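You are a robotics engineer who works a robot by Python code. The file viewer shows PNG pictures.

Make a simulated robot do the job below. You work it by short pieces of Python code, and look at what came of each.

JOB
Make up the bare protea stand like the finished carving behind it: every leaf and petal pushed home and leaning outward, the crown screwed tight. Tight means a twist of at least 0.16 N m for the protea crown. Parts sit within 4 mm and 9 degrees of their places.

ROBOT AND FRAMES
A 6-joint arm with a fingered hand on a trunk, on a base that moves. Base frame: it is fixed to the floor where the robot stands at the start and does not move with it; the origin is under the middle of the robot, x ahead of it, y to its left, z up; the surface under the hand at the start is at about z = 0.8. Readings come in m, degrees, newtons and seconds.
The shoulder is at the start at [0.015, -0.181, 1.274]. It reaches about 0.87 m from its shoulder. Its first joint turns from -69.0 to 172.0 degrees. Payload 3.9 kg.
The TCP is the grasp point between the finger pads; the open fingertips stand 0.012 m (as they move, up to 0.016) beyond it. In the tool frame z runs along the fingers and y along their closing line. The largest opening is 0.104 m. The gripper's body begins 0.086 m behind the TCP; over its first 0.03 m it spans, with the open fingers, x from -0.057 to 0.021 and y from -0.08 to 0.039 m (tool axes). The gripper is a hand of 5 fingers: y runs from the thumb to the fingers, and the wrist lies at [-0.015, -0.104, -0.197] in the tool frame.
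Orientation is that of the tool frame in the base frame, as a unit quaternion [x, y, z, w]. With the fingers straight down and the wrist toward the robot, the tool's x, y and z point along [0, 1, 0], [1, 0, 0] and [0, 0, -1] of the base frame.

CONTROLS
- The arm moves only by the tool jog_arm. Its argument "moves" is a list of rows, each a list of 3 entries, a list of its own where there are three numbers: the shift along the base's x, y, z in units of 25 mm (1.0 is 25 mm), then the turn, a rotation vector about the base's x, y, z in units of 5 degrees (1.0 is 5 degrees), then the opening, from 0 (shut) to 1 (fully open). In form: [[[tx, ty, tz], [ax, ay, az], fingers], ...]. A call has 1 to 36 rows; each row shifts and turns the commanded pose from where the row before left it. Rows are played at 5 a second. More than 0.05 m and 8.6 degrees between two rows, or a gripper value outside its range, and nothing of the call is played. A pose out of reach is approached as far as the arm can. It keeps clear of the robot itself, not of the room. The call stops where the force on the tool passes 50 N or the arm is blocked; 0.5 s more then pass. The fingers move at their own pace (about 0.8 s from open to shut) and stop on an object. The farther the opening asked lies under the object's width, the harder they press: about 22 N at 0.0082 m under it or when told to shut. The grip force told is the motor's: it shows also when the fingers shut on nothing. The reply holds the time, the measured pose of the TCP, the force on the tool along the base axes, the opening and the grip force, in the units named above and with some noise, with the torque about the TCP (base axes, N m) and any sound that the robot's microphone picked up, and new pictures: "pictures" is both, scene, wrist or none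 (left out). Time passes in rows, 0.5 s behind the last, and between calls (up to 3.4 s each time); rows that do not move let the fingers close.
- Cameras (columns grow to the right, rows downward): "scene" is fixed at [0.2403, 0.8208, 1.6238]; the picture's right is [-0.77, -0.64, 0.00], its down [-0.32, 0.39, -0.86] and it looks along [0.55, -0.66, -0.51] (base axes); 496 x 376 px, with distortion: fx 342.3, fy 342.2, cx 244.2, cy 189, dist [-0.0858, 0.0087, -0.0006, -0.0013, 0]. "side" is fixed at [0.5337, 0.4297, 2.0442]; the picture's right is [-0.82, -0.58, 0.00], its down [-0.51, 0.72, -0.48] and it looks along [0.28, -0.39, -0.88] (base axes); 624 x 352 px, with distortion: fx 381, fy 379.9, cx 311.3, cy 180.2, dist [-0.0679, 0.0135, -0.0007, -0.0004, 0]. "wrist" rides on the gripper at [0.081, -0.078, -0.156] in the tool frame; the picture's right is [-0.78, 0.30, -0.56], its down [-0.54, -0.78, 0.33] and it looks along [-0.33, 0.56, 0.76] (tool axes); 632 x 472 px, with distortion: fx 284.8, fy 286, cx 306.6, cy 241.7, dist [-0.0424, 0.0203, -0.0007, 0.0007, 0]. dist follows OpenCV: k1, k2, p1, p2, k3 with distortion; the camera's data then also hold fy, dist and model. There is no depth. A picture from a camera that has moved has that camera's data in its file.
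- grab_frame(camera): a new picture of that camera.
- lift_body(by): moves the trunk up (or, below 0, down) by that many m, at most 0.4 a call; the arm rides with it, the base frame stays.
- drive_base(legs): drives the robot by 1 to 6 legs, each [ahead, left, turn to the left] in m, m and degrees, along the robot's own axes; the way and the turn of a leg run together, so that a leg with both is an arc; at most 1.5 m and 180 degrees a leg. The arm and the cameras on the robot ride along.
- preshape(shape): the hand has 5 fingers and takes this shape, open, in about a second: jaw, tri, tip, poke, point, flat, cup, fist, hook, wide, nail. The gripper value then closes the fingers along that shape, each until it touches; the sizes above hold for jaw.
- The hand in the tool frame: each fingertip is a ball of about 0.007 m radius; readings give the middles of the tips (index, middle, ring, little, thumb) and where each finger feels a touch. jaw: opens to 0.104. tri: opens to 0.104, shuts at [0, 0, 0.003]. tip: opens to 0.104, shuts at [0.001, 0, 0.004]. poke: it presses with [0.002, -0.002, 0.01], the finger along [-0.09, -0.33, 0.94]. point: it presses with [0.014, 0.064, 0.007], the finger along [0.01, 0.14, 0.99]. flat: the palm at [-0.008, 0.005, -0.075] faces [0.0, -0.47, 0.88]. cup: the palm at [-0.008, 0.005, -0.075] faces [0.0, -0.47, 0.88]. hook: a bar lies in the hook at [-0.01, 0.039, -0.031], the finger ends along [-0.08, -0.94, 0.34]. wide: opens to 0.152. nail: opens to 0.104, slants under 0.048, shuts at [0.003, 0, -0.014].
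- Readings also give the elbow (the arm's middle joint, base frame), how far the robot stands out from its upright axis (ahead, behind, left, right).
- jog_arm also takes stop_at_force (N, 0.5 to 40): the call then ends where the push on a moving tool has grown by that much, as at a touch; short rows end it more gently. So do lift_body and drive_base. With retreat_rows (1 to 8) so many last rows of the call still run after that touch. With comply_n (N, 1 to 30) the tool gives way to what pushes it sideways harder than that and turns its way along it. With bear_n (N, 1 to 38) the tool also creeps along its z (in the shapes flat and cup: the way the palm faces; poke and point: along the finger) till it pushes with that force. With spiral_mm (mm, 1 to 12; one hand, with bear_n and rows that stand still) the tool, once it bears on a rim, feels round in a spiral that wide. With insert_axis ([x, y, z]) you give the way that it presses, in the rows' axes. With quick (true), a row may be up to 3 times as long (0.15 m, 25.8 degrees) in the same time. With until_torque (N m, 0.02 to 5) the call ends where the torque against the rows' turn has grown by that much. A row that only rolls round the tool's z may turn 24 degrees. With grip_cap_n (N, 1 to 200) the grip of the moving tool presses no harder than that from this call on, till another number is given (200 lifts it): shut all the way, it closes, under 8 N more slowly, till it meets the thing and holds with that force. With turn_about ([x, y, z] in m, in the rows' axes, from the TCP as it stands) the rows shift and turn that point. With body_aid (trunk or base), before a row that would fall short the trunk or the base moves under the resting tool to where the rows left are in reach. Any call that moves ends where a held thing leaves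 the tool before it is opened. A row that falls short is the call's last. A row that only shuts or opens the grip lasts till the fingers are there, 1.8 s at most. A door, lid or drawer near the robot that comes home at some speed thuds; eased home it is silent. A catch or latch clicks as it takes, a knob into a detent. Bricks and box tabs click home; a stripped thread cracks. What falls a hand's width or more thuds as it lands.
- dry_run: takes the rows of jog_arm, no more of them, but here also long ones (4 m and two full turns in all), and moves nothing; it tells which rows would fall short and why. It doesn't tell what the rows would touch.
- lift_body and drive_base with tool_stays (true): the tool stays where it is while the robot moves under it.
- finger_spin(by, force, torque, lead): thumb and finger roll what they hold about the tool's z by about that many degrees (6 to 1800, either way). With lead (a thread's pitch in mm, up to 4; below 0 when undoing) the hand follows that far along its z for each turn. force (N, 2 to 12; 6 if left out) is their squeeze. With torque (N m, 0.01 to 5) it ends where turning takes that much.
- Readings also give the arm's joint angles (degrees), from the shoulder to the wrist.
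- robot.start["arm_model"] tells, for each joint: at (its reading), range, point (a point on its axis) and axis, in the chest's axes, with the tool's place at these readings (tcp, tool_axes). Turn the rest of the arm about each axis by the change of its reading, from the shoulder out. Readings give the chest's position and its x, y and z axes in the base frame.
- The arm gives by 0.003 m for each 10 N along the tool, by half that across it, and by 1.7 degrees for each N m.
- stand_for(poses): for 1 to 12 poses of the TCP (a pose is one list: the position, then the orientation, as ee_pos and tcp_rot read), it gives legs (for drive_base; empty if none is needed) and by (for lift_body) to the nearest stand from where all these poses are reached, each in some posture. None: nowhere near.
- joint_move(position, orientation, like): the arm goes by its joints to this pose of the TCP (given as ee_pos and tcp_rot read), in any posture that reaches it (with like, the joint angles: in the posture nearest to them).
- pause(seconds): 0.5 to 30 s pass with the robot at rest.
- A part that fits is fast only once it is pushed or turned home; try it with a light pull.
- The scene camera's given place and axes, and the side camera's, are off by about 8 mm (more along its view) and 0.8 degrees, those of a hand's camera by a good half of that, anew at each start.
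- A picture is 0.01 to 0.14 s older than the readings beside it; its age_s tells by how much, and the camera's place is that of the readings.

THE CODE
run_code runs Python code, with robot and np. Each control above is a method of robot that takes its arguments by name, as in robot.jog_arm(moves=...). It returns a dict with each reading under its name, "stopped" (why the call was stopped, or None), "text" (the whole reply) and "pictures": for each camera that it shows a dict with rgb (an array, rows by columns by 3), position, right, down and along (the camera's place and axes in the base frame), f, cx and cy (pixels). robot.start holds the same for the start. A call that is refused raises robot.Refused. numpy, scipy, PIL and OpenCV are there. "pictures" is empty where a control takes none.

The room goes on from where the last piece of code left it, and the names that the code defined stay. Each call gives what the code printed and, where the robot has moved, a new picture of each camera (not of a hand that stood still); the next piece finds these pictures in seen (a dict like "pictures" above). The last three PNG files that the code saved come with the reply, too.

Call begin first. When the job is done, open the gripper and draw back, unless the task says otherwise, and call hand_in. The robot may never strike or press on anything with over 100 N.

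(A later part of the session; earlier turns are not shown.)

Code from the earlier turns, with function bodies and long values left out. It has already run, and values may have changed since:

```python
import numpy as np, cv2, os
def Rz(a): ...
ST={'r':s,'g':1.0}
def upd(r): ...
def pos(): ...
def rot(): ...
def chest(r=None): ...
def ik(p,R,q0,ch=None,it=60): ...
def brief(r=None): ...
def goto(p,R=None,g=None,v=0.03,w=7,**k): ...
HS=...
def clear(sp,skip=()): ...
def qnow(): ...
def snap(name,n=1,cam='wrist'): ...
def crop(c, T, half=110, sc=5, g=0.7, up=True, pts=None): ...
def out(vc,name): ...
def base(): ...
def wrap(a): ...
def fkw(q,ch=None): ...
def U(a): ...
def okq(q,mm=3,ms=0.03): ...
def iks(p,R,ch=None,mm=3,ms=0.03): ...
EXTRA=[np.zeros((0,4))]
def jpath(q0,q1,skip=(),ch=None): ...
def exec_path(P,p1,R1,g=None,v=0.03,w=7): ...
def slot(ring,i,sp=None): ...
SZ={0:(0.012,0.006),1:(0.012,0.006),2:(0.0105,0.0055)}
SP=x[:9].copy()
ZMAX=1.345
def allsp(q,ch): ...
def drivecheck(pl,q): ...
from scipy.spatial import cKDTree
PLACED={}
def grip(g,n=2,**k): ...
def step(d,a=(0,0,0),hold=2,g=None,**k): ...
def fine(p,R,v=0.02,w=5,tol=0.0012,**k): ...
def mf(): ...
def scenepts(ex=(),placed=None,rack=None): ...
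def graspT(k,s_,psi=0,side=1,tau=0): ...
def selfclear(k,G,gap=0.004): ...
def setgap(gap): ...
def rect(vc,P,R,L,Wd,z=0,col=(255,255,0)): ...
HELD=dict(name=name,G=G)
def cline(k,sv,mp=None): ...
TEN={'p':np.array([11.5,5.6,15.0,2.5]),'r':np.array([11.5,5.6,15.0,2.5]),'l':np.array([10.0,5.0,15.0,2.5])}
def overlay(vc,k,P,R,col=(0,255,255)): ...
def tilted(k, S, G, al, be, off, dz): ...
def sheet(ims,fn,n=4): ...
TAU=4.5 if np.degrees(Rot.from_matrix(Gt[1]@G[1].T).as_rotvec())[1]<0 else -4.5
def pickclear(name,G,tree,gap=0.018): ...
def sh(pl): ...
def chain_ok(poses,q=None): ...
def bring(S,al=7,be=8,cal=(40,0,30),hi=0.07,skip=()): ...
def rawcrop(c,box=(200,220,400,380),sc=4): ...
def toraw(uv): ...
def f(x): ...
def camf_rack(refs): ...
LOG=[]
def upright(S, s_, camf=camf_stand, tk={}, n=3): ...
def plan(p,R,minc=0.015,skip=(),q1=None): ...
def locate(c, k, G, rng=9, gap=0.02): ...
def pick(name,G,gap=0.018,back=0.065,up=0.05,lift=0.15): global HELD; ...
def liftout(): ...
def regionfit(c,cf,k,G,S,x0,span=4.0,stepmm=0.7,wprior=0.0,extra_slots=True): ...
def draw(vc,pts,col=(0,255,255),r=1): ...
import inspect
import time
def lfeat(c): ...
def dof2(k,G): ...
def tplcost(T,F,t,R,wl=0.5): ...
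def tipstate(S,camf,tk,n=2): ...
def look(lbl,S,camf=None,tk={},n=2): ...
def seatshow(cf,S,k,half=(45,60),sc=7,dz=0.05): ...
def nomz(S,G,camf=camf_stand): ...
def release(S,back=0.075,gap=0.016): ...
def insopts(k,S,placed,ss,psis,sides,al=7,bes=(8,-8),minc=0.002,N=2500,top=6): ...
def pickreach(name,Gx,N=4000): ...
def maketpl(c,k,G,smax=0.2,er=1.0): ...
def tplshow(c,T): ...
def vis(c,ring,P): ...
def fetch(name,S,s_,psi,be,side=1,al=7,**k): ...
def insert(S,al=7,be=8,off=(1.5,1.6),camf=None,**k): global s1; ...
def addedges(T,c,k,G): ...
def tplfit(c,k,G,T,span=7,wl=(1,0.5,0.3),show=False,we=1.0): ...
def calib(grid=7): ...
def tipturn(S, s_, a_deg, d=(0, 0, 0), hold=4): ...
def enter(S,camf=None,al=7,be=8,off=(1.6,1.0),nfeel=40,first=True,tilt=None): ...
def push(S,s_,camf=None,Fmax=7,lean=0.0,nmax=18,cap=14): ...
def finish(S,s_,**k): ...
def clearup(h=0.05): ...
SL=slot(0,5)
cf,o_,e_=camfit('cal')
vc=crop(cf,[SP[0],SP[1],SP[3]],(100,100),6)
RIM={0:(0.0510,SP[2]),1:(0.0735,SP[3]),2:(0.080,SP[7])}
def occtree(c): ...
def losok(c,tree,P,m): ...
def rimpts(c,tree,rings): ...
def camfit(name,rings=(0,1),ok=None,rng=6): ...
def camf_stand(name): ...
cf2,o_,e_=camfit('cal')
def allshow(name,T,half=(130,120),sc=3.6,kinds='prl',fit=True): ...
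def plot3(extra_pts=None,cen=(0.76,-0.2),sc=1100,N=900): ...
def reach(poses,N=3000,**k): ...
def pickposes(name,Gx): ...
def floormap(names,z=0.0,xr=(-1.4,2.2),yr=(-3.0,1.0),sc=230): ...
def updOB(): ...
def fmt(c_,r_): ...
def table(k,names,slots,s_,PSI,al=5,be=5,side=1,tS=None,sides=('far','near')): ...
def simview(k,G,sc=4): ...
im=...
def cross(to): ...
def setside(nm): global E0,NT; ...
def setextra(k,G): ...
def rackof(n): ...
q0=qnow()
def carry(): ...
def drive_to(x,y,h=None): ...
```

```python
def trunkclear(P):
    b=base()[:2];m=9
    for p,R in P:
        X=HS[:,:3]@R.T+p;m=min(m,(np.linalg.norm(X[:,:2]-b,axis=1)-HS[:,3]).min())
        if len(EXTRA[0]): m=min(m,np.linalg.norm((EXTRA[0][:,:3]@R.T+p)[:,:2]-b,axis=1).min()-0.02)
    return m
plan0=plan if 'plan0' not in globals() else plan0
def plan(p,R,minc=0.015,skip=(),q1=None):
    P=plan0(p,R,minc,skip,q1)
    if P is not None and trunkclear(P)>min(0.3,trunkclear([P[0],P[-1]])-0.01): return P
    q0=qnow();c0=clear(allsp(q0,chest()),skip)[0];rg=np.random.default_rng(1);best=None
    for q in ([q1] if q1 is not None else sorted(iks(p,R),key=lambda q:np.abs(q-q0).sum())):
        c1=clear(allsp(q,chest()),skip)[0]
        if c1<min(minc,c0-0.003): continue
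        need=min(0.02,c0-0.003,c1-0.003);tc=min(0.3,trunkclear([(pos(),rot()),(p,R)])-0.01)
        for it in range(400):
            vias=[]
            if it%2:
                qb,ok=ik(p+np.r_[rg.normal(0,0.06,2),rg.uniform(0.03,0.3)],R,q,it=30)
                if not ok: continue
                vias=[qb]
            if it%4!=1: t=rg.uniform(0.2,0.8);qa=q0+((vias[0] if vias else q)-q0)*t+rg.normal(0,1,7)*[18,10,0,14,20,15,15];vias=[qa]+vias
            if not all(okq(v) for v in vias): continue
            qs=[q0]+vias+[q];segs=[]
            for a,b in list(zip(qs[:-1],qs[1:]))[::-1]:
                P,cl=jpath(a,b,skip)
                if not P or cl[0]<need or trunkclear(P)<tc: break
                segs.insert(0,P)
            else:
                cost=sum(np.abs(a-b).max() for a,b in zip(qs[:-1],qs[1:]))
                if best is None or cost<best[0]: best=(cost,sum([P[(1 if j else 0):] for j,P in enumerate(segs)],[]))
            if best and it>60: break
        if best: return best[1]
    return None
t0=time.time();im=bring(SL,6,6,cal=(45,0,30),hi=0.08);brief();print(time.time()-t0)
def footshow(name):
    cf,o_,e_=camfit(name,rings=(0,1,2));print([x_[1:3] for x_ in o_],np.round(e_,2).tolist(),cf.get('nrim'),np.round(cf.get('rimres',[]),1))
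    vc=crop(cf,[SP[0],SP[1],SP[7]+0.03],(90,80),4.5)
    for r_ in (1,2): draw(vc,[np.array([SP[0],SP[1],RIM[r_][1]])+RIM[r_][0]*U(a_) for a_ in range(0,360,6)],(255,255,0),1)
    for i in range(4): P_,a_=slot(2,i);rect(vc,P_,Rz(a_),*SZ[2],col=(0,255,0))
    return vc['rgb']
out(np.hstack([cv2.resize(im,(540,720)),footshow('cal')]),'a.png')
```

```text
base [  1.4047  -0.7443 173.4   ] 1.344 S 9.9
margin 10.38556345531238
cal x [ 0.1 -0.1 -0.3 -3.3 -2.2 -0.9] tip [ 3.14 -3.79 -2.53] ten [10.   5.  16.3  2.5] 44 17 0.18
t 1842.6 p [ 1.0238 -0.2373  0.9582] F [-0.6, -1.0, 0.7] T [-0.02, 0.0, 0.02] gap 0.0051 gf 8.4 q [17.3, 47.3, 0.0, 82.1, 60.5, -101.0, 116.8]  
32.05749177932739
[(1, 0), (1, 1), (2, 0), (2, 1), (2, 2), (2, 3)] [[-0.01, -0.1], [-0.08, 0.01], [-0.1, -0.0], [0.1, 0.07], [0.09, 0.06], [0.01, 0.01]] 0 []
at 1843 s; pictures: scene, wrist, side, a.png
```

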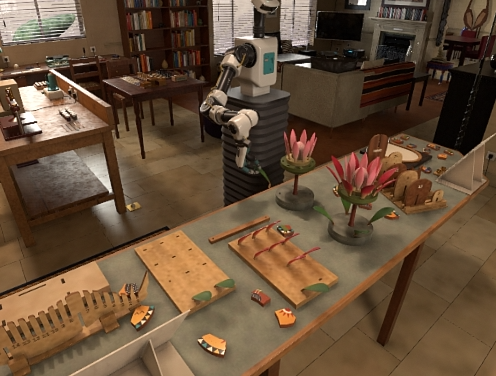

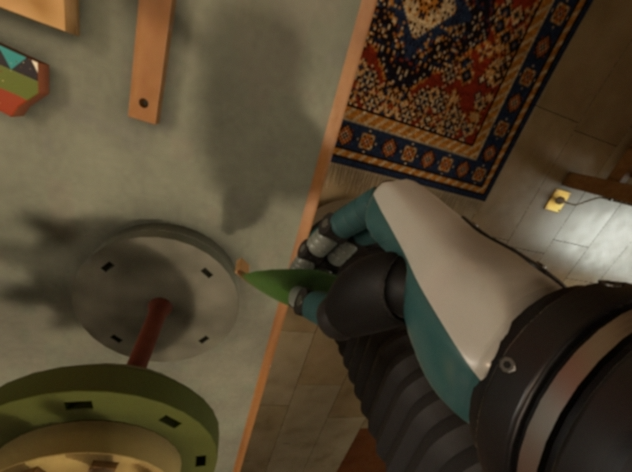

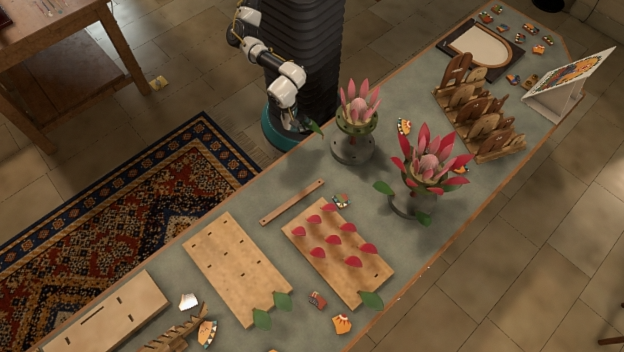

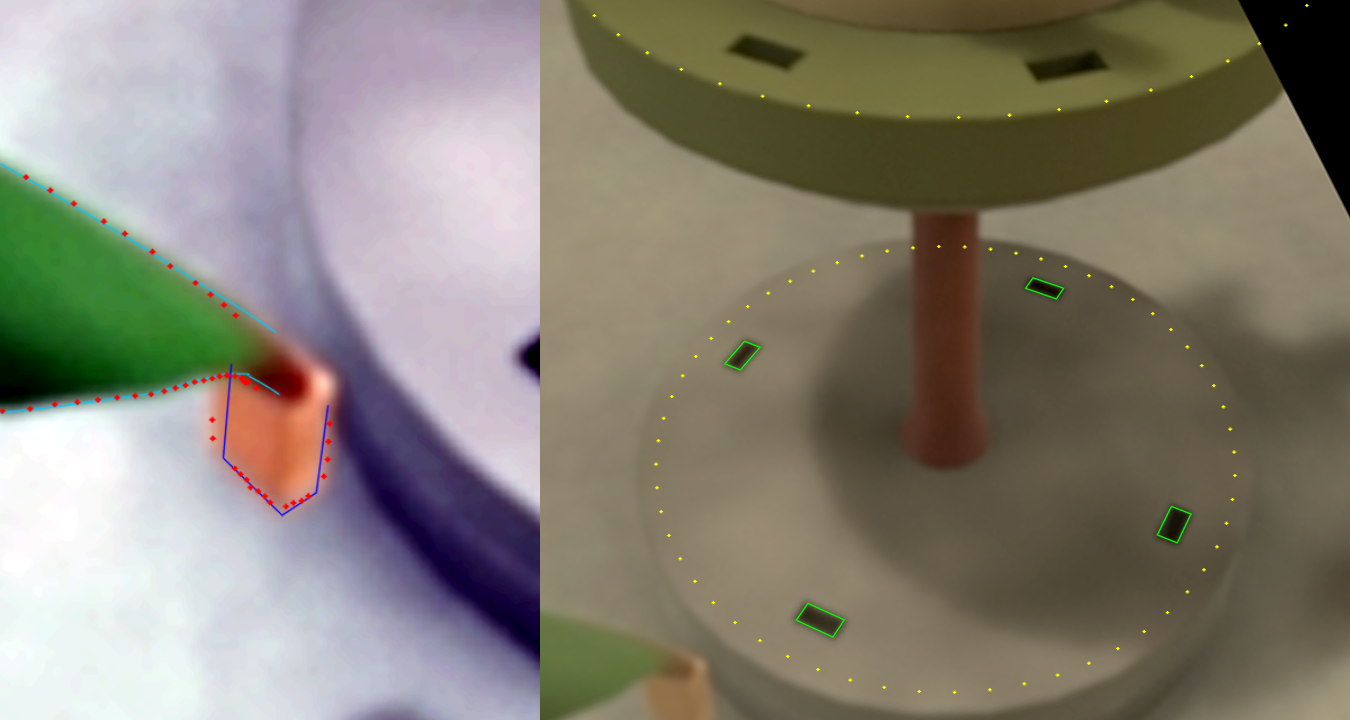

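```python
TEN['l']=np.array([11.3,5.6,16.3,2.5]);TEN['r']=np.array([11.5,5.7,16.3,2.5]);RIM[2]=(0.0838,SP[7])
im=calib();out(np.hstack([cv2.resize(im,(540,720)),footshow('cal')]),'b.png')
def enter(S,camf=None,al=7,be=8,off=(1.6,1.0),nfeel=40,first=True,tilt=None):
    k,G=HELD['k'],HELD['Gc'];Ra=Rz(S[1]);HELD['S']=S;LOG.clear();sg=np.array([np.sign(al),np.sign(be)]);tg=np.array([off[0],off[1]*sg[1]]);L=lambda l:look(l,S,camf)
    if first: fine(*tilted(k,S,G,al,be,tg,18),stop_at_force=3);fine(*tilted(k,S,G,al,be,tg,6),stop_at_force=2,v=0.005);HELD['left']=3
    for i in range(6):
        s_=L('above');e=tg-s_['tip'][:2];dz=s_['tip'][2]-2.8
        if s_['tr']['conf']<0.6 or np.abs(e).max()>8: raise RuntimeError('bad look')
        if np.abs(e).max()<0.7 and dz<1.0: break
        step(Ra@np.r_[e*0.8,-dz*0.8 if np.abs(e).max()<3 else 0],hold=3)
    return feel(S,s_,camf,al,be,nfeel)
def feel(S,s_,camf=None,al=7,be=8,nfeel=40):
    Ra=Rz(S[1]);sg=np.array([np.sign(al),np.sign(be)]);cmd=np.zeros(2);s_['ok']=False;L=lambda l:look(l,S,camf);d0=s_['d'].copy()
    for i in range(nfeel):
        F=s_['F'][2];z=s_['tip'][2];bent=s_['tip'][2]-s_['nom'][2]-HELD.setdefault('dz0',s_['tip'][2]-s_['nom'][2])
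        if z<-7.5 and F<0.8 and HELD['left']==0: s_['ok']=True;return s_
        if (s_['tip'][0]<-3.5 and z>-3) or bent>4: print('skidded');break
        free=F<0.55 and (bent<2.2 or z<-3.3)
        if free and z<-3.3 and HELD['left']>0:
            tipturn(S,s_,(-be/3,al/3,0),(0,0,-0.6),hold=5);HELD['left']-=1
        else:
            d=np.r_[-0.05*sg[0]*(z>-3),0,-0.7 if z>-4.5 else -1.1] if free else np.r_[-0.45*sg[0]*(cmd[0]*sg[0]>-2.6),-0.7*sg[1],min(0.3+0.3*max(F,0.5),1.1)]
            cmd+=d[:2]
            if abs(cmd[1])>5.5: break
            step(Ra@d,hold=5)
        s_=L('feel');s_['ok']=False
    return s_
s1=enter(SL,None,6,6,off=(1.3,0.8),nfeel=6);sheet(LOG[-7:],'a.png',7)
```

```text
cal x [ 0.2 -0.1 -0.5 -3.6 -2.  -0.6] tip [ 2.95 -4.48 -2.55] ten [11.3  5.6 16.3  2.5] 44 19 0.27
[(1, 0), (1, 1), (2, 0), (2, 1), (2, 2), (2, 3)] [[0.25, 0.02], [-0.28, 0.04], [0.05, 0.1], [-0.03, 0.17], [-0.06, 0.45], [0.06, 0.36]] 28 [0.3 0.9 0.8 0.5 0.7 0.7 0.3 0.5 0.3 0.2 0.1 0.1 0.1 0.1 0.2 0.4 0.5 0.5 0.3 0.7 0.6 0.6 1.  1.  1.2 1.4 1.2 1.6]
above nom [-1.4  1.1  5.6] tip [-1.4  0.9  5.6] d [-0.1 -0.2] ang [ 5.9 -6.1  0.4] F [-0.07  0.01  0.25] cc 1.38 (5, 22) 
above nom [0.2 0.6 2.5] tip [ 2.2 -2.8  1. ] d [ 1.8 -3.6] ang [ 4.4 -7.4  1.4] F [ 0.06 -0.02 -0.21] cc 1.35 (5, 22) 
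above nom [0.3 4.  3.1] tip [2.3 0.3 1.6] d [ 1.7 -3.9] ang [ 4.3 -7.4  1.5] F [ 0.01 -0.3  -0.24] cc 1.36 (5, 20) 
above nom [-0.4  4.4  5.2] tip [1.6 0.6 3.7] d [ 1.8 -3.9] ang [ 4.3 -7.4  1.5] F [-0.05  0.34 -0.13] cc 1.37 (5, 19) 
feel nom [-0.1  3.8  4.4] tip [1.6 2.1 3.3] d [ 1.5 -1.8] ang [ 5.2 -7.2  0.8] F [ 0.26 -0.05 -0.02] cc 1.28 (5, 17) 
feel nom [-0.2  3.7  4.5] tip [1.5 2.2 3.3] d [ 1.5 -1.7] ang [ 5.2 -7.2  0.7] F [-0.18  0.03 -0.23] cc 1.29 (5, 17) 
feel nom [-0.9  3.9  3.2] tip [1.  2.5 1.9] d [ 1.7 -1.6] ang [ 5.2 -7.3  0.7] F [-0.04  0.02 -0.08] cc 1.3 (5, 20) 
feel nom [-0.5  3.7  2.3] tip [1.4 2.3 0.9] d [ 1.7 -1.5] ang [ 5.3 -7.4  0.7] F [0.28 0.18 0.16] cc 1.3 (5, 22) 
feel nom [-0.3  4.1  1.6] tip [1.  2.9 0.7] d [ 1.2 -1.3] ang [ 5.4 -7.   0.7] F [ 0.07  0.09 -0.02] cc 1.37 (5, 18) 
feel nom [0.  3.5 0.7] tip [0.6 2.7 0.3] d [ 0.5 -0.9] ang [ 5.6 -6.5  0.5] F [ 0.02 -0.05  0.33] cc 1.36 (5, 20)
at 1861 s; pictures: scene, wrist, side, b.png, a.png
```

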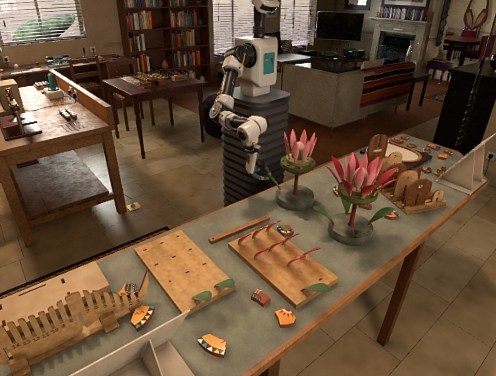

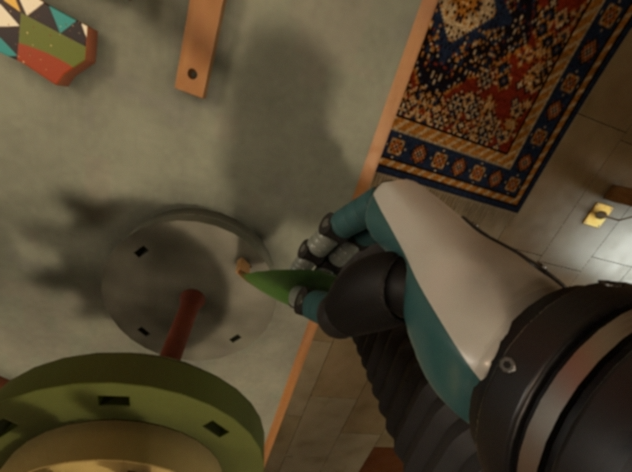

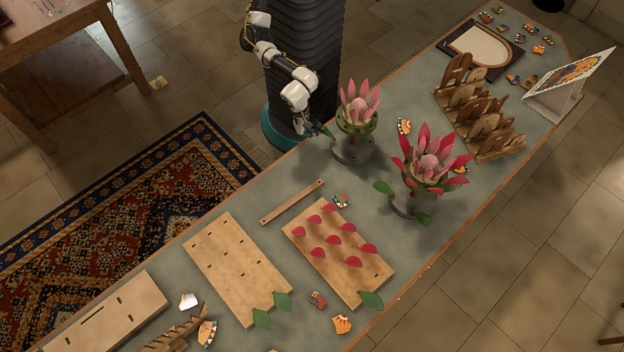

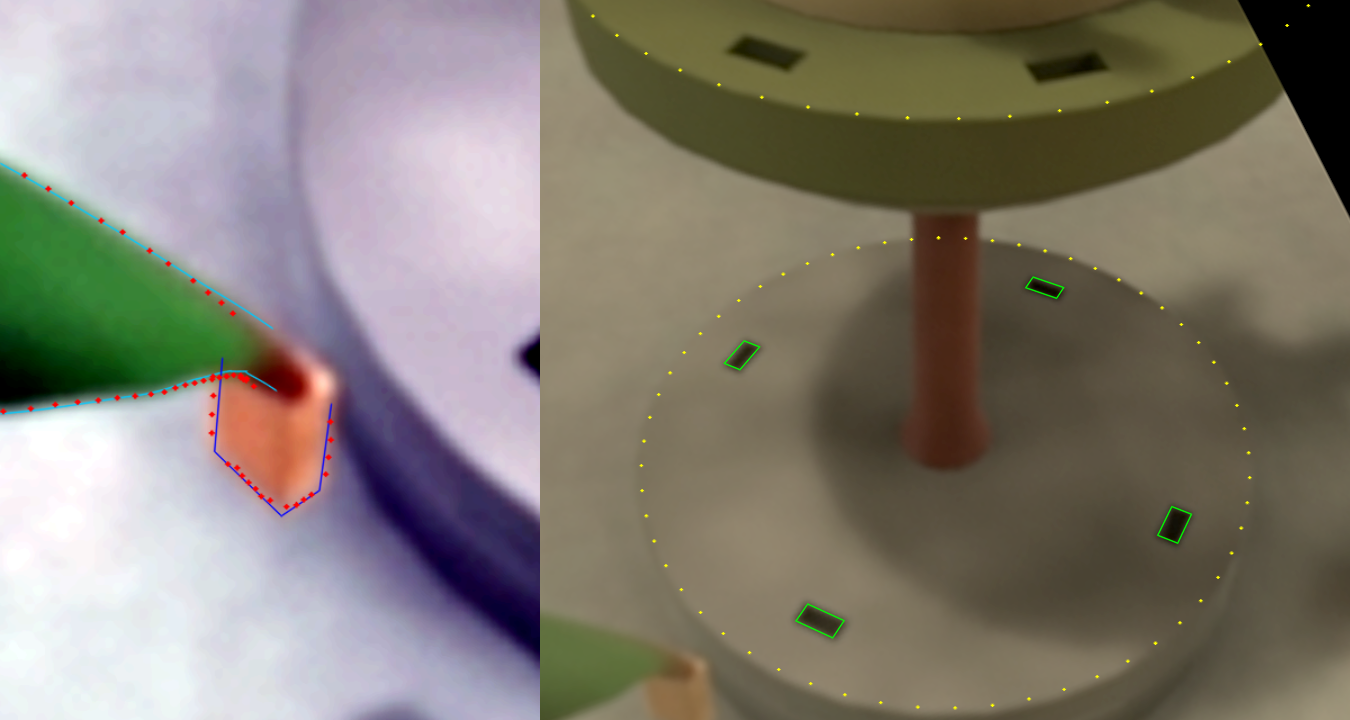

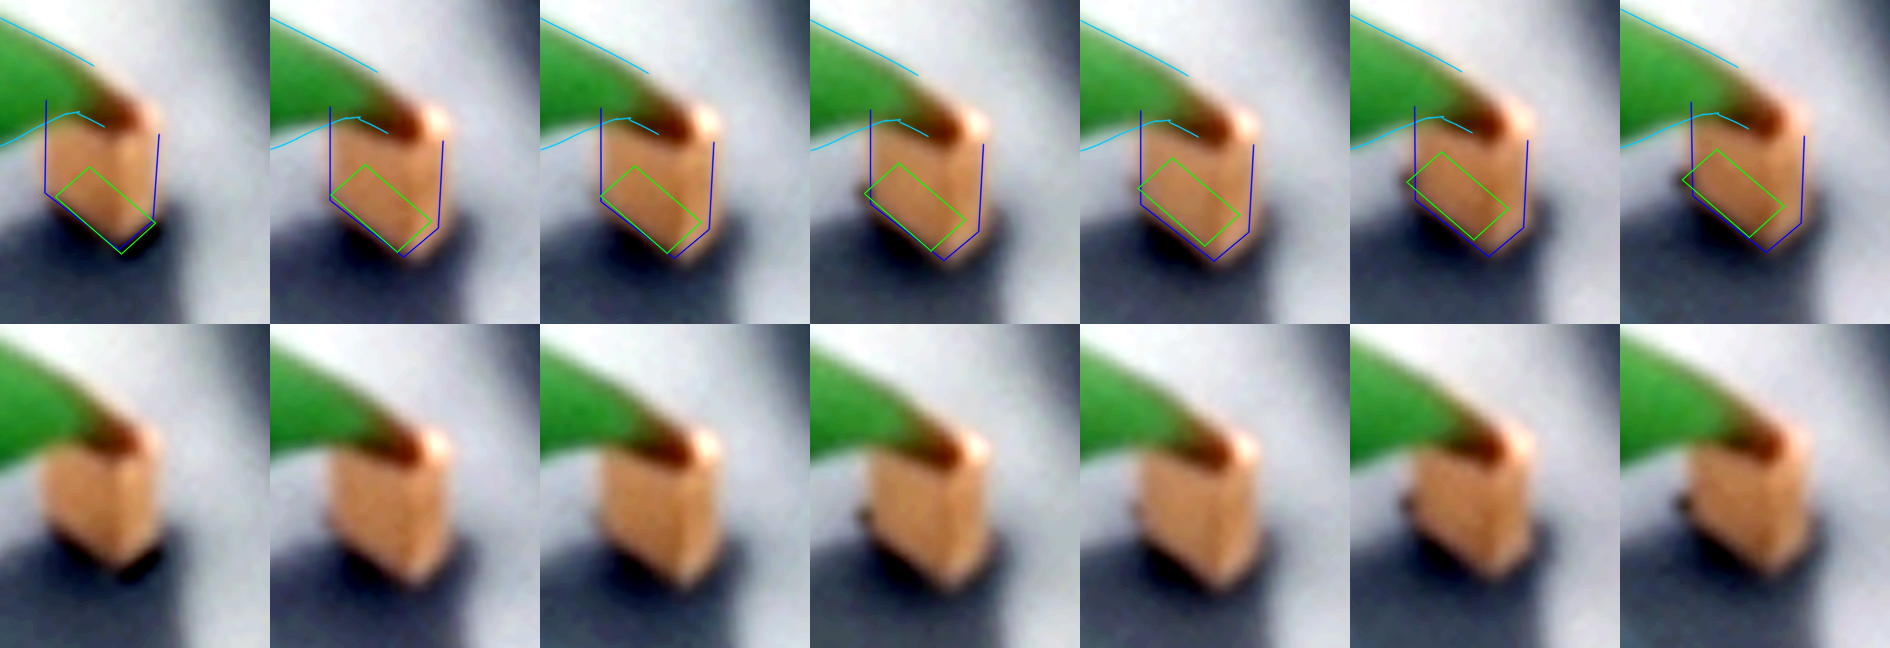

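```python
RIM[2]=(0.0846,SP[7])
def feel(S,s_,camf=None,al=7,be=8,nfeel=40,tg=None):
    Ra=Rz(S[1]);sg=np.array([np.sign(al),np.sign(be)]);s_['ok']=False;L=lambda l:look(l,S,camf);tg=np.array(HELD['tg'] if tg is None else tg,float);nc=0;b0=s_['tip'][2]-s_['nom'][2]
    for i in range(nfeel):
        F=s_['F'][2];z=s_['tip'][2];bent=z-s_['nom'][2]-b0
        if z>2.2: b0+=bent;bent=0
        if z<-7.5 and F<0.8 and HELD['left']==0: s_['ok']=True;return s_
        if (s_['tip'][0]<tg[0]-4.5 and z>-3) or (bent>4.5 and z>-3): print('skidded');break
        free=F<0.55 and (bent<2.0 or z<-3.3);e=tg-s_['tip'][:2];lat=np.clip(e*0.6,-1.2,1.2)*(np.abs(e)>0.4)
        if free and z<-3.3 and HELD['left']>0:
            tipturn(S,s_,(-be/3,al/3,0),(0,0,-0.6),hold=5);HELD['left']-=1
        else:
            if free: d=np.r_[lat*(z>-1.0),(-0.7 if z>-4.5 else -1.1)*(np.abs(e).max()<1.5 or z<-1.0)]
            else:
                if np.abs(e).max()<1.0: nc+=1;tg=tg+np.array([-0.4*(nc<6),-0.5])*sg
                d=np.r_[lat+np.array([-0.3,-0.3])*sg*(np.abs(e).max()<1.0),min(0.4+0.3*max(F,bent,0.5),1.3)]
                if nc>8: break
            step(Ra@d,hold=5)
        s_=L('feel');s_['ok']=False
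    return s_
def enter(S,camf=None,al=7,be=8,off=(1.6,1.0),nfeel=40,first=True):
    k,G=HELD['k'],HELD['Gc'];Ra=Rz(S[1]);HELD['S']=S;LOG.clear();sg=np.array([np.sign(al),np.sign(be)]);tg=HELD['tg']=np.array([off[0],off[1]*sg[1]]);L=lambda l:look(l,S,camf)
    if first: fine(*tilted(k,S,G,al,be,tg,18),stop_at_force=3);fine(*tilted(k,S,G,al,be,tg,6),stop_at_force=2,v=0.005);HELD['left']=3
    for i in range(6):
        s_=L('above');e=tg-s_['tip'][:2];dz=s_['tip'][2]-3.2
        if s_['tr']['conf']<0.6 or np.abs(e).max()>8: raise RuntimeError('bad look')
        if np.abs(e).max()<0.9 and abs(dz)<1.0: break
        step(Ra@np.r_[e*0.8,-dz*0.8 if np.abs(e).max()<3 or dz<0 else 0],hold=3)
    return feel(S,s_,camf,al,be,nfeel)
s1=enter(SL,None,6,6,off=(0.8,0.4),first=False);print(s1['ok']);sheet(LOG[-1::-2][::-1][-7:],'a.png',7)
```

```text
above nom [0.  3.5 0.9] tip [0.5 2.7 0.6] d [ 0.5 -0.9] ang [ 5.6 -6.3  0.5] F [ 0.02 -0.05  0.33] cc 1.36 (5, 22) 
above nom [-0.5  1.8  3. ] tip [1.1 3.  2.1] d [1.4 1.1] ang [ 6.5 -7.  -0.2] F [-0.2   0.07  0.13] cc 1.33 (5, 18) 
above nom [-0.2  0.2  3. ] tip [1.1 2.7 2.5] d [1.2 2.4] ang [ 7.1 -6.8 -0.5] F [-0.28  0.1   0.  ] cc 1.34 (5, 21) 
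above nom [-0.7 -1.7  4.1] tip [ 1.2 -2.4  2.8] d [ 1.8 -0.9] ang [ 5.6 -7.3  0.5] F [ 0.31 -0.21 -0.19] cc 1.31 (5, 21) 
above nom [-1.4 -0.1  4. ] tip [-0.1 -0.7  3.1] d [ 1.2 -0.8] ang [ 5.6 -6.8  0.5] F [ 0.06  0.03 -0.14] cc 1.34 (5, 24) 
above nom [-0.1  0.5  4. ] tip [ 1.1 -0.3  3.1] d [ 1.1 -0.9] ang [ 5.6 -6.8  0.5] F [ 0.13 -0.2  -0.01] cc 1.35 (5, 20) 
feel nom [-0.2  0.5  4. ] tip [ 0.9 -0.3  3.2] d [ 1.1 -0.9] ang [ 5.5 -6.8  0.5] F [0.18 0.22 0.09] cc 1.34 (5, 20) 
feel nom [-1.2  1.7  3.1] tip [0.  0.9 2.3] d [ 1.1 -0.9] ang [ 5.5 -6.8  0.5] F [ 0.12  0.25 -0.03] cc 1.34 (5, 18) 
feel nom [0.3 1.2 2.4] tip [1.5 0.4 1.5] d [ 1.1 -0.9] ang [ 5.6 -6.8  0.5] F [ 0.18  0.23 -0.3 ] cc 1.35 (5, 19) 
feel nom [-0.6  1.3  1.5] tip [0.5 0.6 0.7] d [ 1.1 -0.9] ang [ 5.6 -6.8  0.5] F [ 0.2   0.01 -0.29] cc 1.34 (5, 20) 
feel nom [-0.4  1.5  1.6] tip [0.7 0.6 0.8] d [ 1.  -0.9] ang [ 5.5 -6.8  0.5] F [-0.22 -0.03 -0.15] cc 1.34 (5, 23) 
feel nom [-0.4  1.8  0.6] tip [0.4 1.  0. ] d [ 0.7 -0.9] ang [ 5.6 -6.6  0.6] F [ 0.37  0.07 -0.21] cc 1.34 (5, 24) 
feel nom [-0.   1.1 -0.3] tip [ 0.2  0.2 -0.5] d [ 0.2 -0.9] ang [ 5.5 -6.2  0.6] F [ 0.1   0.21 -0.22] cc 1.34 (5, 25) 
feel nom [ 0.5  0.8 -0.9] tip [ 0.  -0.2 -0.6] d [-0.5 -0.9] ang [ 5.6 -5.6  0.6] F [-0.16 -0.08 -0.11] cc 1.34 (5, 22) 
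feel nom [ 0.6  0.8 -0.8] tip [-0.  -0.2 -0.5] d [-0.6 -1. ] ang [ 5.5 -5.6  0.7] F [-0.41 -0.11 -0.1 ] cc 1.35 (5, 23) 
feel nom [ 0.6  2.  -1.8] tip [-0.3  0.4 -1.3] d [-0.8 -1.5] ang [ 5.3 -5.5  0.8] F [-0.01 -0.06 -0.53] cc 1.31 (5, 25) 
feel nom [ 0.9  2.3 -2.5] tip [-0.2  0.1 -1.9] d [-1.1 -2.1] ang [ 5.  -5.3  1. ] F [-0.03 -0.01 -0.22] cc 1.32 (5, 23) 
feel nom [ 1.2  2.7 -3.2] tip [-0.1  0.2 -2.6] d [-1.2 -2.4] ang [ 4.9 -5.2  1.1] F [ 0.27 -0.08  0.22] cc 1.32 (5, 24) 
feel nom [ 1.3  2.  -4.2] tip [ 0.2  0.4 -3.6] d [-1.1 -1.5] ang [ 5.3 -5.3  0.8] F [-0.13 -0.06  0.  ] cc 1.34 (5, 24) 
feel nom [ 1.5  1.4 -5. ] tip [ 0.   0.2 -4. ] d [-1.5 -1. ] ang [ 3.6 -2.8  1.1] F [ 0.01 -0.04 -0.39] cc 1.33 (5, 33) 
feel nom [ 1.4  1.2 -7.6] tip [-0.5  0.1 -6.1] d [-1.9 -1.1] ang [ 1.7 -0.7  1. ] F [-0.38  0.03 -0.19] cc 1.32 (3, 32) 
feel nom [ 0.2  0.5 -8.1] tip [-1.1 -0.6 -7. ] d [-1.3 -1.1] ang [-0.2  1.1  1.1] F [ 0.14 -0.06 -0.38] cc 1.32 (3, 34) 
feel nom [-0.2  0.5 -9.7] tip [-1.  -0.4 -9.1] d [-0.8 -1. ] ang [-0.2  0.7  1. ] F [-0.05  0.    0.3 ] cc 1.3 (3, 33) 
True
at 1889 s; pictures: scene, wrist, side, a.png
```

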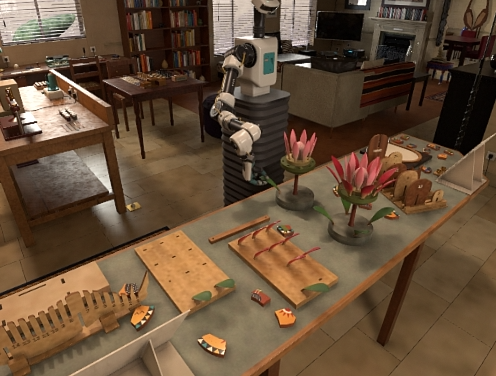

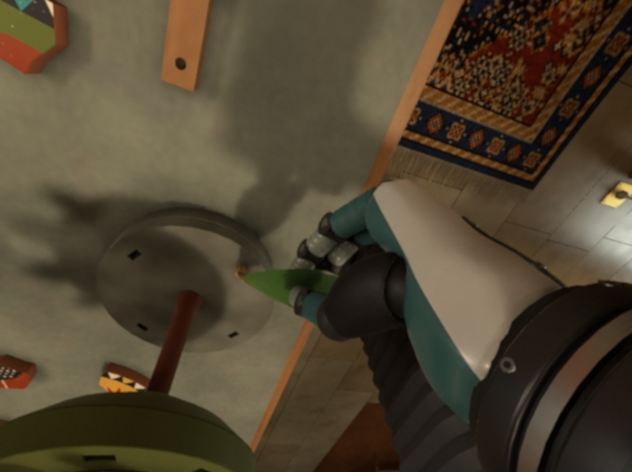

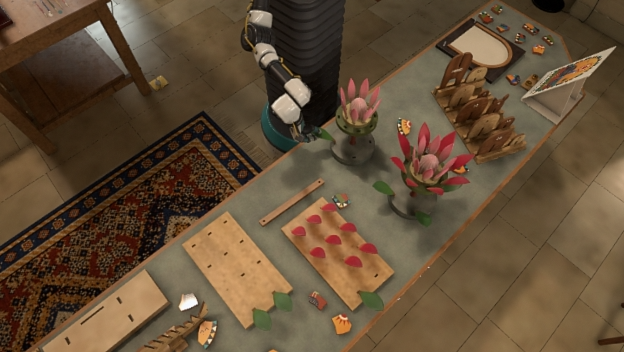

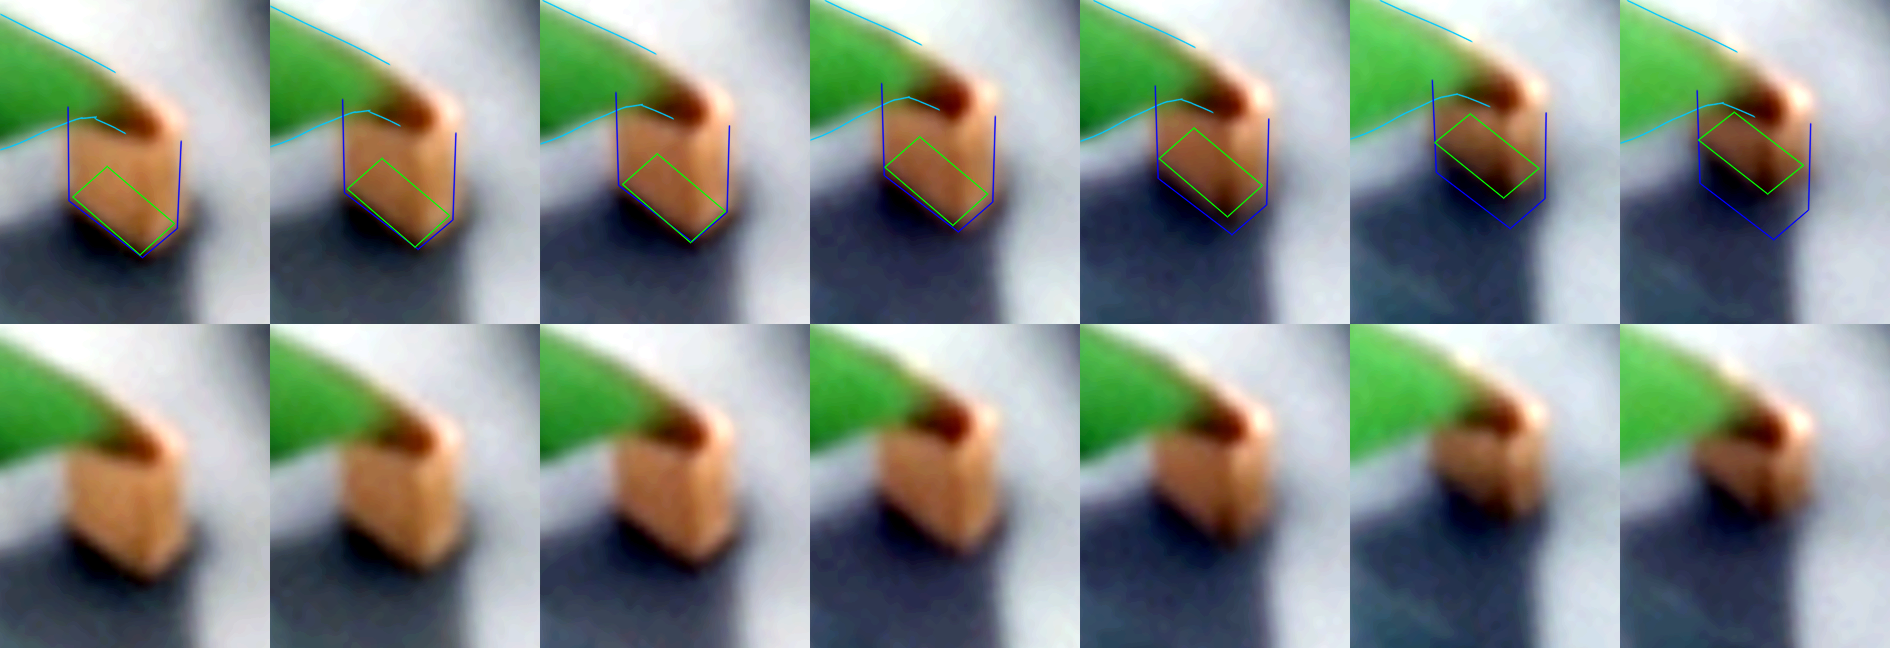

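```python
LOG.clear();s1=push(SL,s1,None,Fmax=3.0,lean=0.7,cap=11);sheet(LOG[-7:],'a.png',7)
```

```text
push nom [  0.8   1.3 -10.4] tip [-0.7 -0.2 -9. ] d [-1.6 -1.5] ang [-0.4  1.3  1.2] F [ 0.42 -0.17  0.88] cc 1.31 (3, 34) 
push nom [  1.6   2.  -11.7] tip [-0.7  0.3 -9.6] d [-2.4 -1.6] ang [-0.5  1.8  1.3] F [ 1.18 -0.18  1.35] cc 1.3 (3, 31) 
push nom [  0.7   1.6 -13.3] tip [ -1.4   0.  -11.4] d [-2.2 -1.5] ang [-0.5  1.6  1.3] F [ 1.16 -0.13  1.81] cc 1.27 (3, 34) 
push nom [  0.1   1.2 -14.6] tip [ -0.9   0.7 -13.8] d [-1.  -0.5] ang [0.  0.8 0.8] F [-0.14  0.12 -0.02] cc 1.19 (3, 38) 
push nom [  0.5   1.9 -15.8] tip [ -1.2   1.3 -14.4] d [-1.7 -0.5] ang [-0.   1.4  0.9] F [ 0.1  -0.24  1.61] cc 1.18 (3, 36) 
push nom [  0.9   1.7 -16.3] tip [ -1.2   0.8 -14.6] d [-2.1 -0.9] ang [-0.2  1.7  1. ] F [ 1.51 -0.27  3.12] cc 1.2 (3, 36)
at 1895 s; pictures: scene, wrist, side, a.png
```

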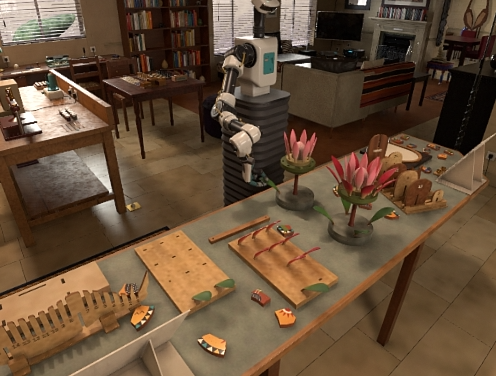

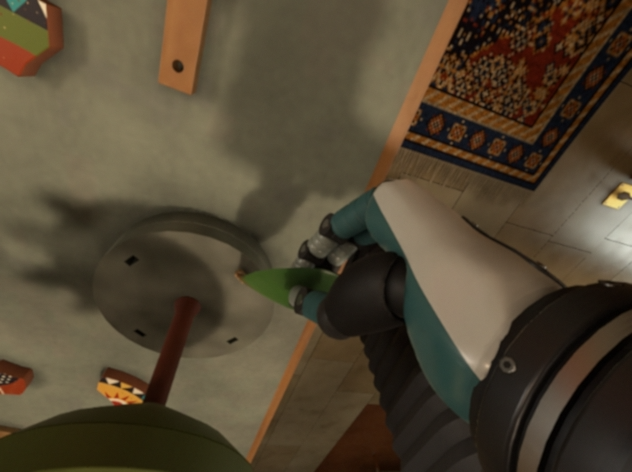

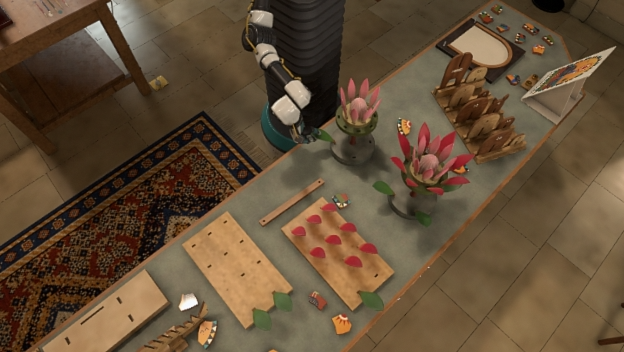

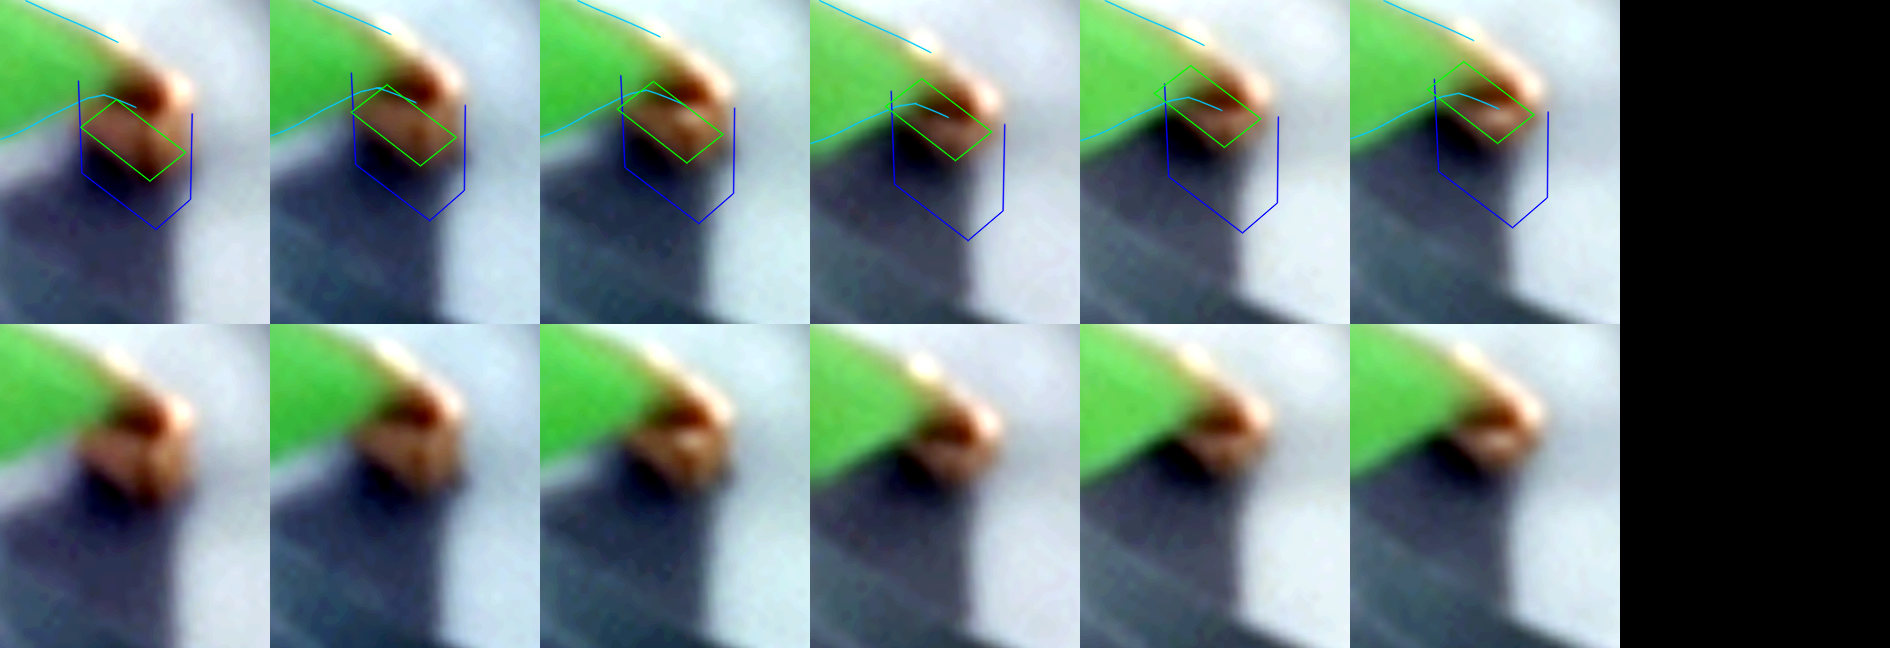

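```python
def seat(S,s_,camf=None,n=6,Fz=3.0,lean=1.0):
    Ra=Rz(S[1])
    for i in range(n):
        F=s_['F'];want=np.array([Fz*(lean+(0.35 if i%2==0 else -0.1)),0,Fz]);e=F-want
        step(Ra@np.clip(e*[0.5,0.5,0.6],-1.1,1.1),hold=3);s_=look('seat',S,camf)
    return s_
LOG.clear();s1=seat(SL,s1)
def release(S,back=0.075,gap=0.016):
    F=mf();step(np.clip(F*0.5,-3,4)*(np.abs(F)>1.0),hold=2);grip(setgap(gap),3)
    PLACED[HELD['name']]=S;EXTRA[0]=np.zeros((0,4));updOB()
    goto(pos()-back*rot()[:,2],v=0.012,stop_at_force=2.5);assert not ST['r']['stopped']
    step((0,0,0),hold=2);snap('chk',3);cf=camf_stand('chk');k=HELD['k']
    vc=crop(cf,S[0]+Rz(S[1])@cline(k,[0.45])[0][0],(65,60),5);overlay(vc,k,S[0],Rz(S[1]),col=(0,200,255));return vc['rgb']
out(release(SL,back=0.065,gap=0.022),'b.png');sheet(LOG[-7:],'a.png',7)
```

```text
seat nom [ -0.6   1.5 -17.2] tip [ -1.4   0.5 -16.5] d [-0.8 -1. ] ang [-0.2  0.6  1.1] F [ 1.54 -0.06  2.55] cc 1.18 (3, 37) 
seat nom [ -0.9   1.5 -17.2] tip [ -1.3   0.2 -16.8] d [-0.5 -1.2] ang [-0.3  0.4  1.1] F [ 1.93 -0.11  2.57] cc 1.2 (3, 36) 
seat nom [ -0.8   1.  -17. ] tip [ -1.    0.1 -16.8] d [-0.2 -0.9] ang [-0.1  0.2  1. ] F [ 2.34 -0.21  3.75] cc 1.21 (3, 35) 
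seat nom [ -0.9   1.  -17.1] tip [ -1.    0.2 -17. ] d [-0.1 -0.9] ang [-0.1  0.2  1. ] F [ 2.89 -0.13  3.54] cc 1.21 (3, 38) 
seat nom [ -1.2   1.5 -16.8] tip [ -1.    0.2 -16.9] d [ 0.2 -1.3] ang [-0.3 -0.   1.2] F [ 2.47 -0.14  3.54] cc 1.2 (3, 34) 
seat nom [ -2.1   1.4 -16.5] tip [ -1.2  -0.2 -17.2] d [ 0.9 -1.7] ang [-0.5 -0.5  1.3] F [ 2.92 -0.17  3.4 ] cc 1.21 (3, 35)
at 1907 s; pictures: scene, wrist, side, b.png, a.png
```

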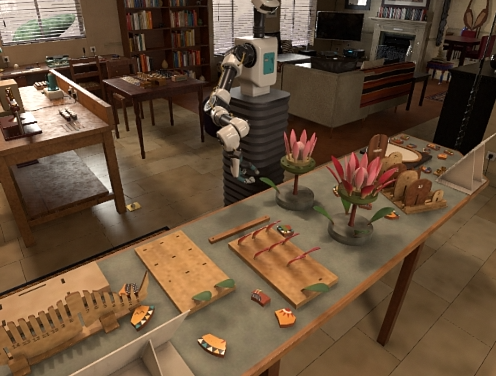

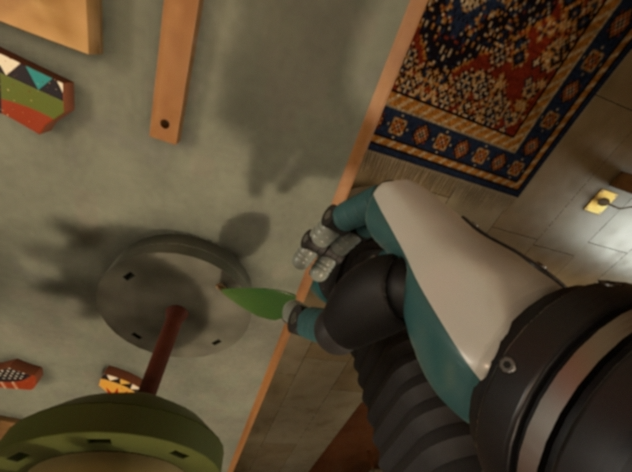

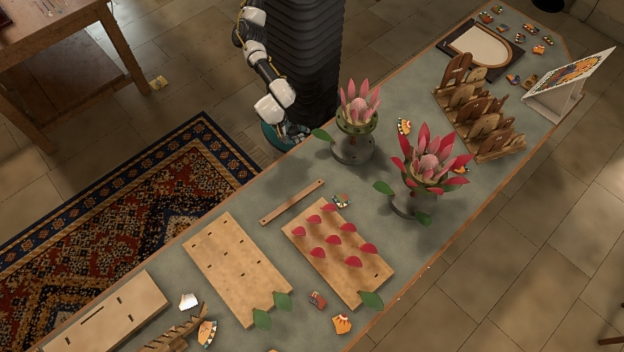

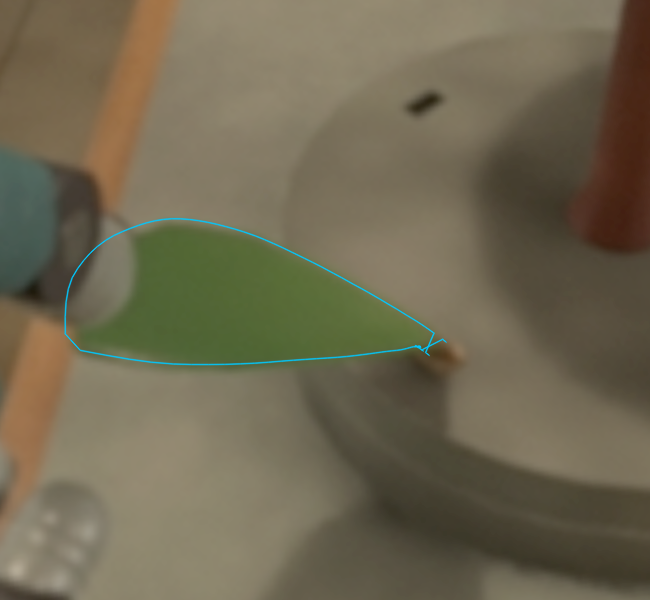

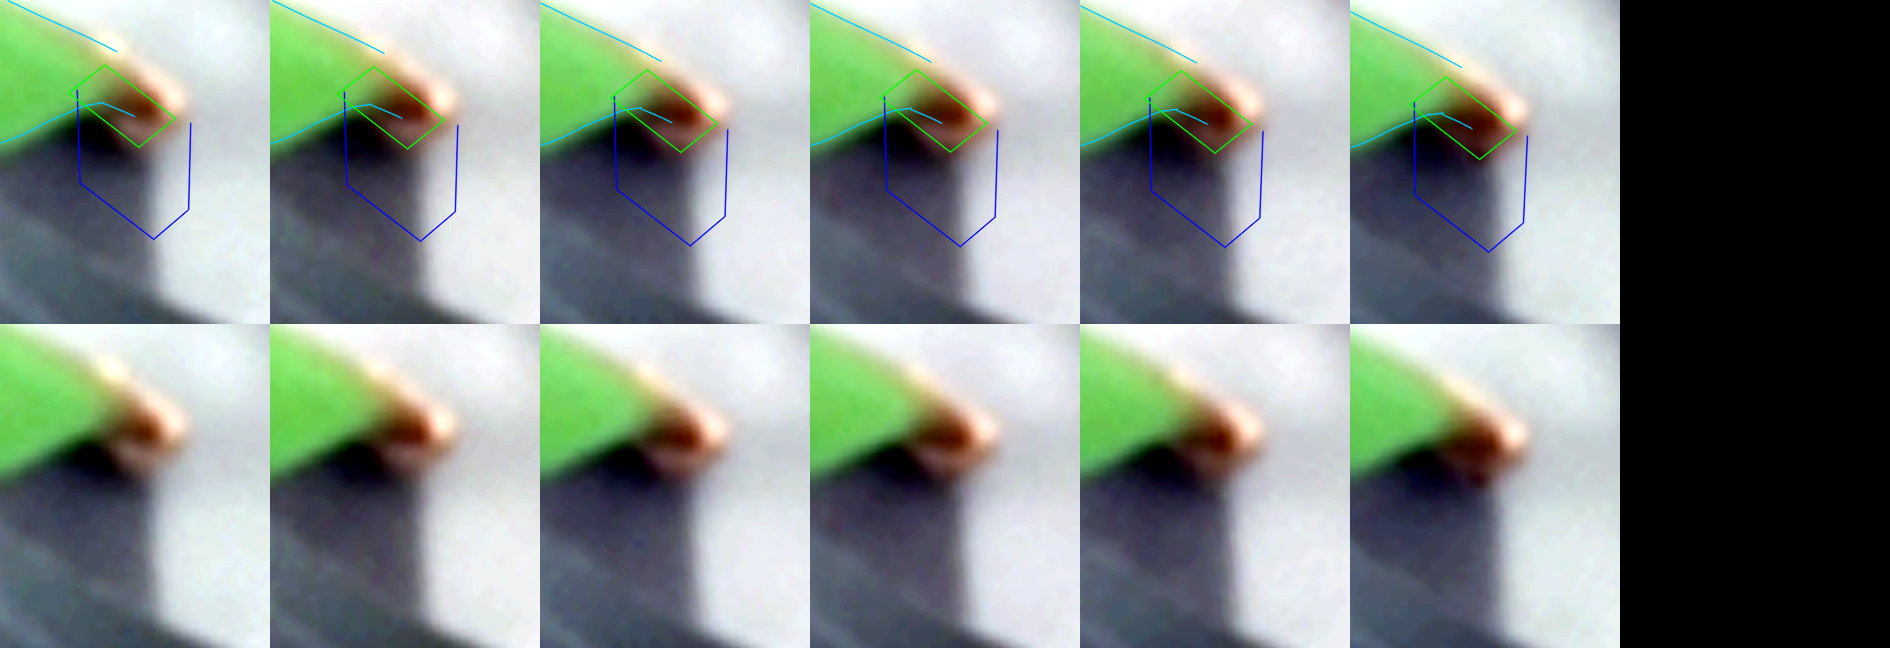

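```python
print(clearup(0.06));cross('near')
Gx=graspT('l',0.72,-28,1,TAU);print(selfclear('l',Gx),pickclear('l0',Gx,cKDTree(scenepts(['l0'],placed={}))))
ims=pick('l0',Gx,gap=0.022);sheet(ims,'a.png',3)
```

```text
(np.float64(0.033240794610096), 'ol2')
near [ 0.0287 -0.0963 -9.9   ]
0.0036032771223663256 0.04060111966433383
base [ 0.0151  0.0479 53.1   ] 1.344 S 21.9
pre 0.18 x [ 2.8 -2.4  0.   0.1 -0.  -0.7] tip [ 2.52 -0.79 -0.12] ten [11.3  5.6 16.3  2.5] 47 0 0.21
at x [-0.9  0.7 -0.  -0.  -0.3 -0.2] tip [-0.56  0.9  -0.32] ten [11.3  5.6 16.3  2.5] 40 0 0.19
grip 8.4 [ 0.29  0.22 -0.06] [[0.0084, 0.0034, 0.0054], [-0.0086, 0.0029, 0.0033], None, None, [0.0, -0.0043, 0.0044]]
out [[0.0078, 0.0021, 0.0049], [-0.009, 0.003, 0.0038], None, None, [0.0004, -0.0027, 0.0041]]
lifted x [-0.4 -0.4  1.8  0.8 -2.7 -0.5] tip [ 3.46  1.22 -1.2 ] ten [11.3  5.6 16.3  2.5] 42 0 0.13
at 1979 s; pictures: scene, wrist, side, a.png
```

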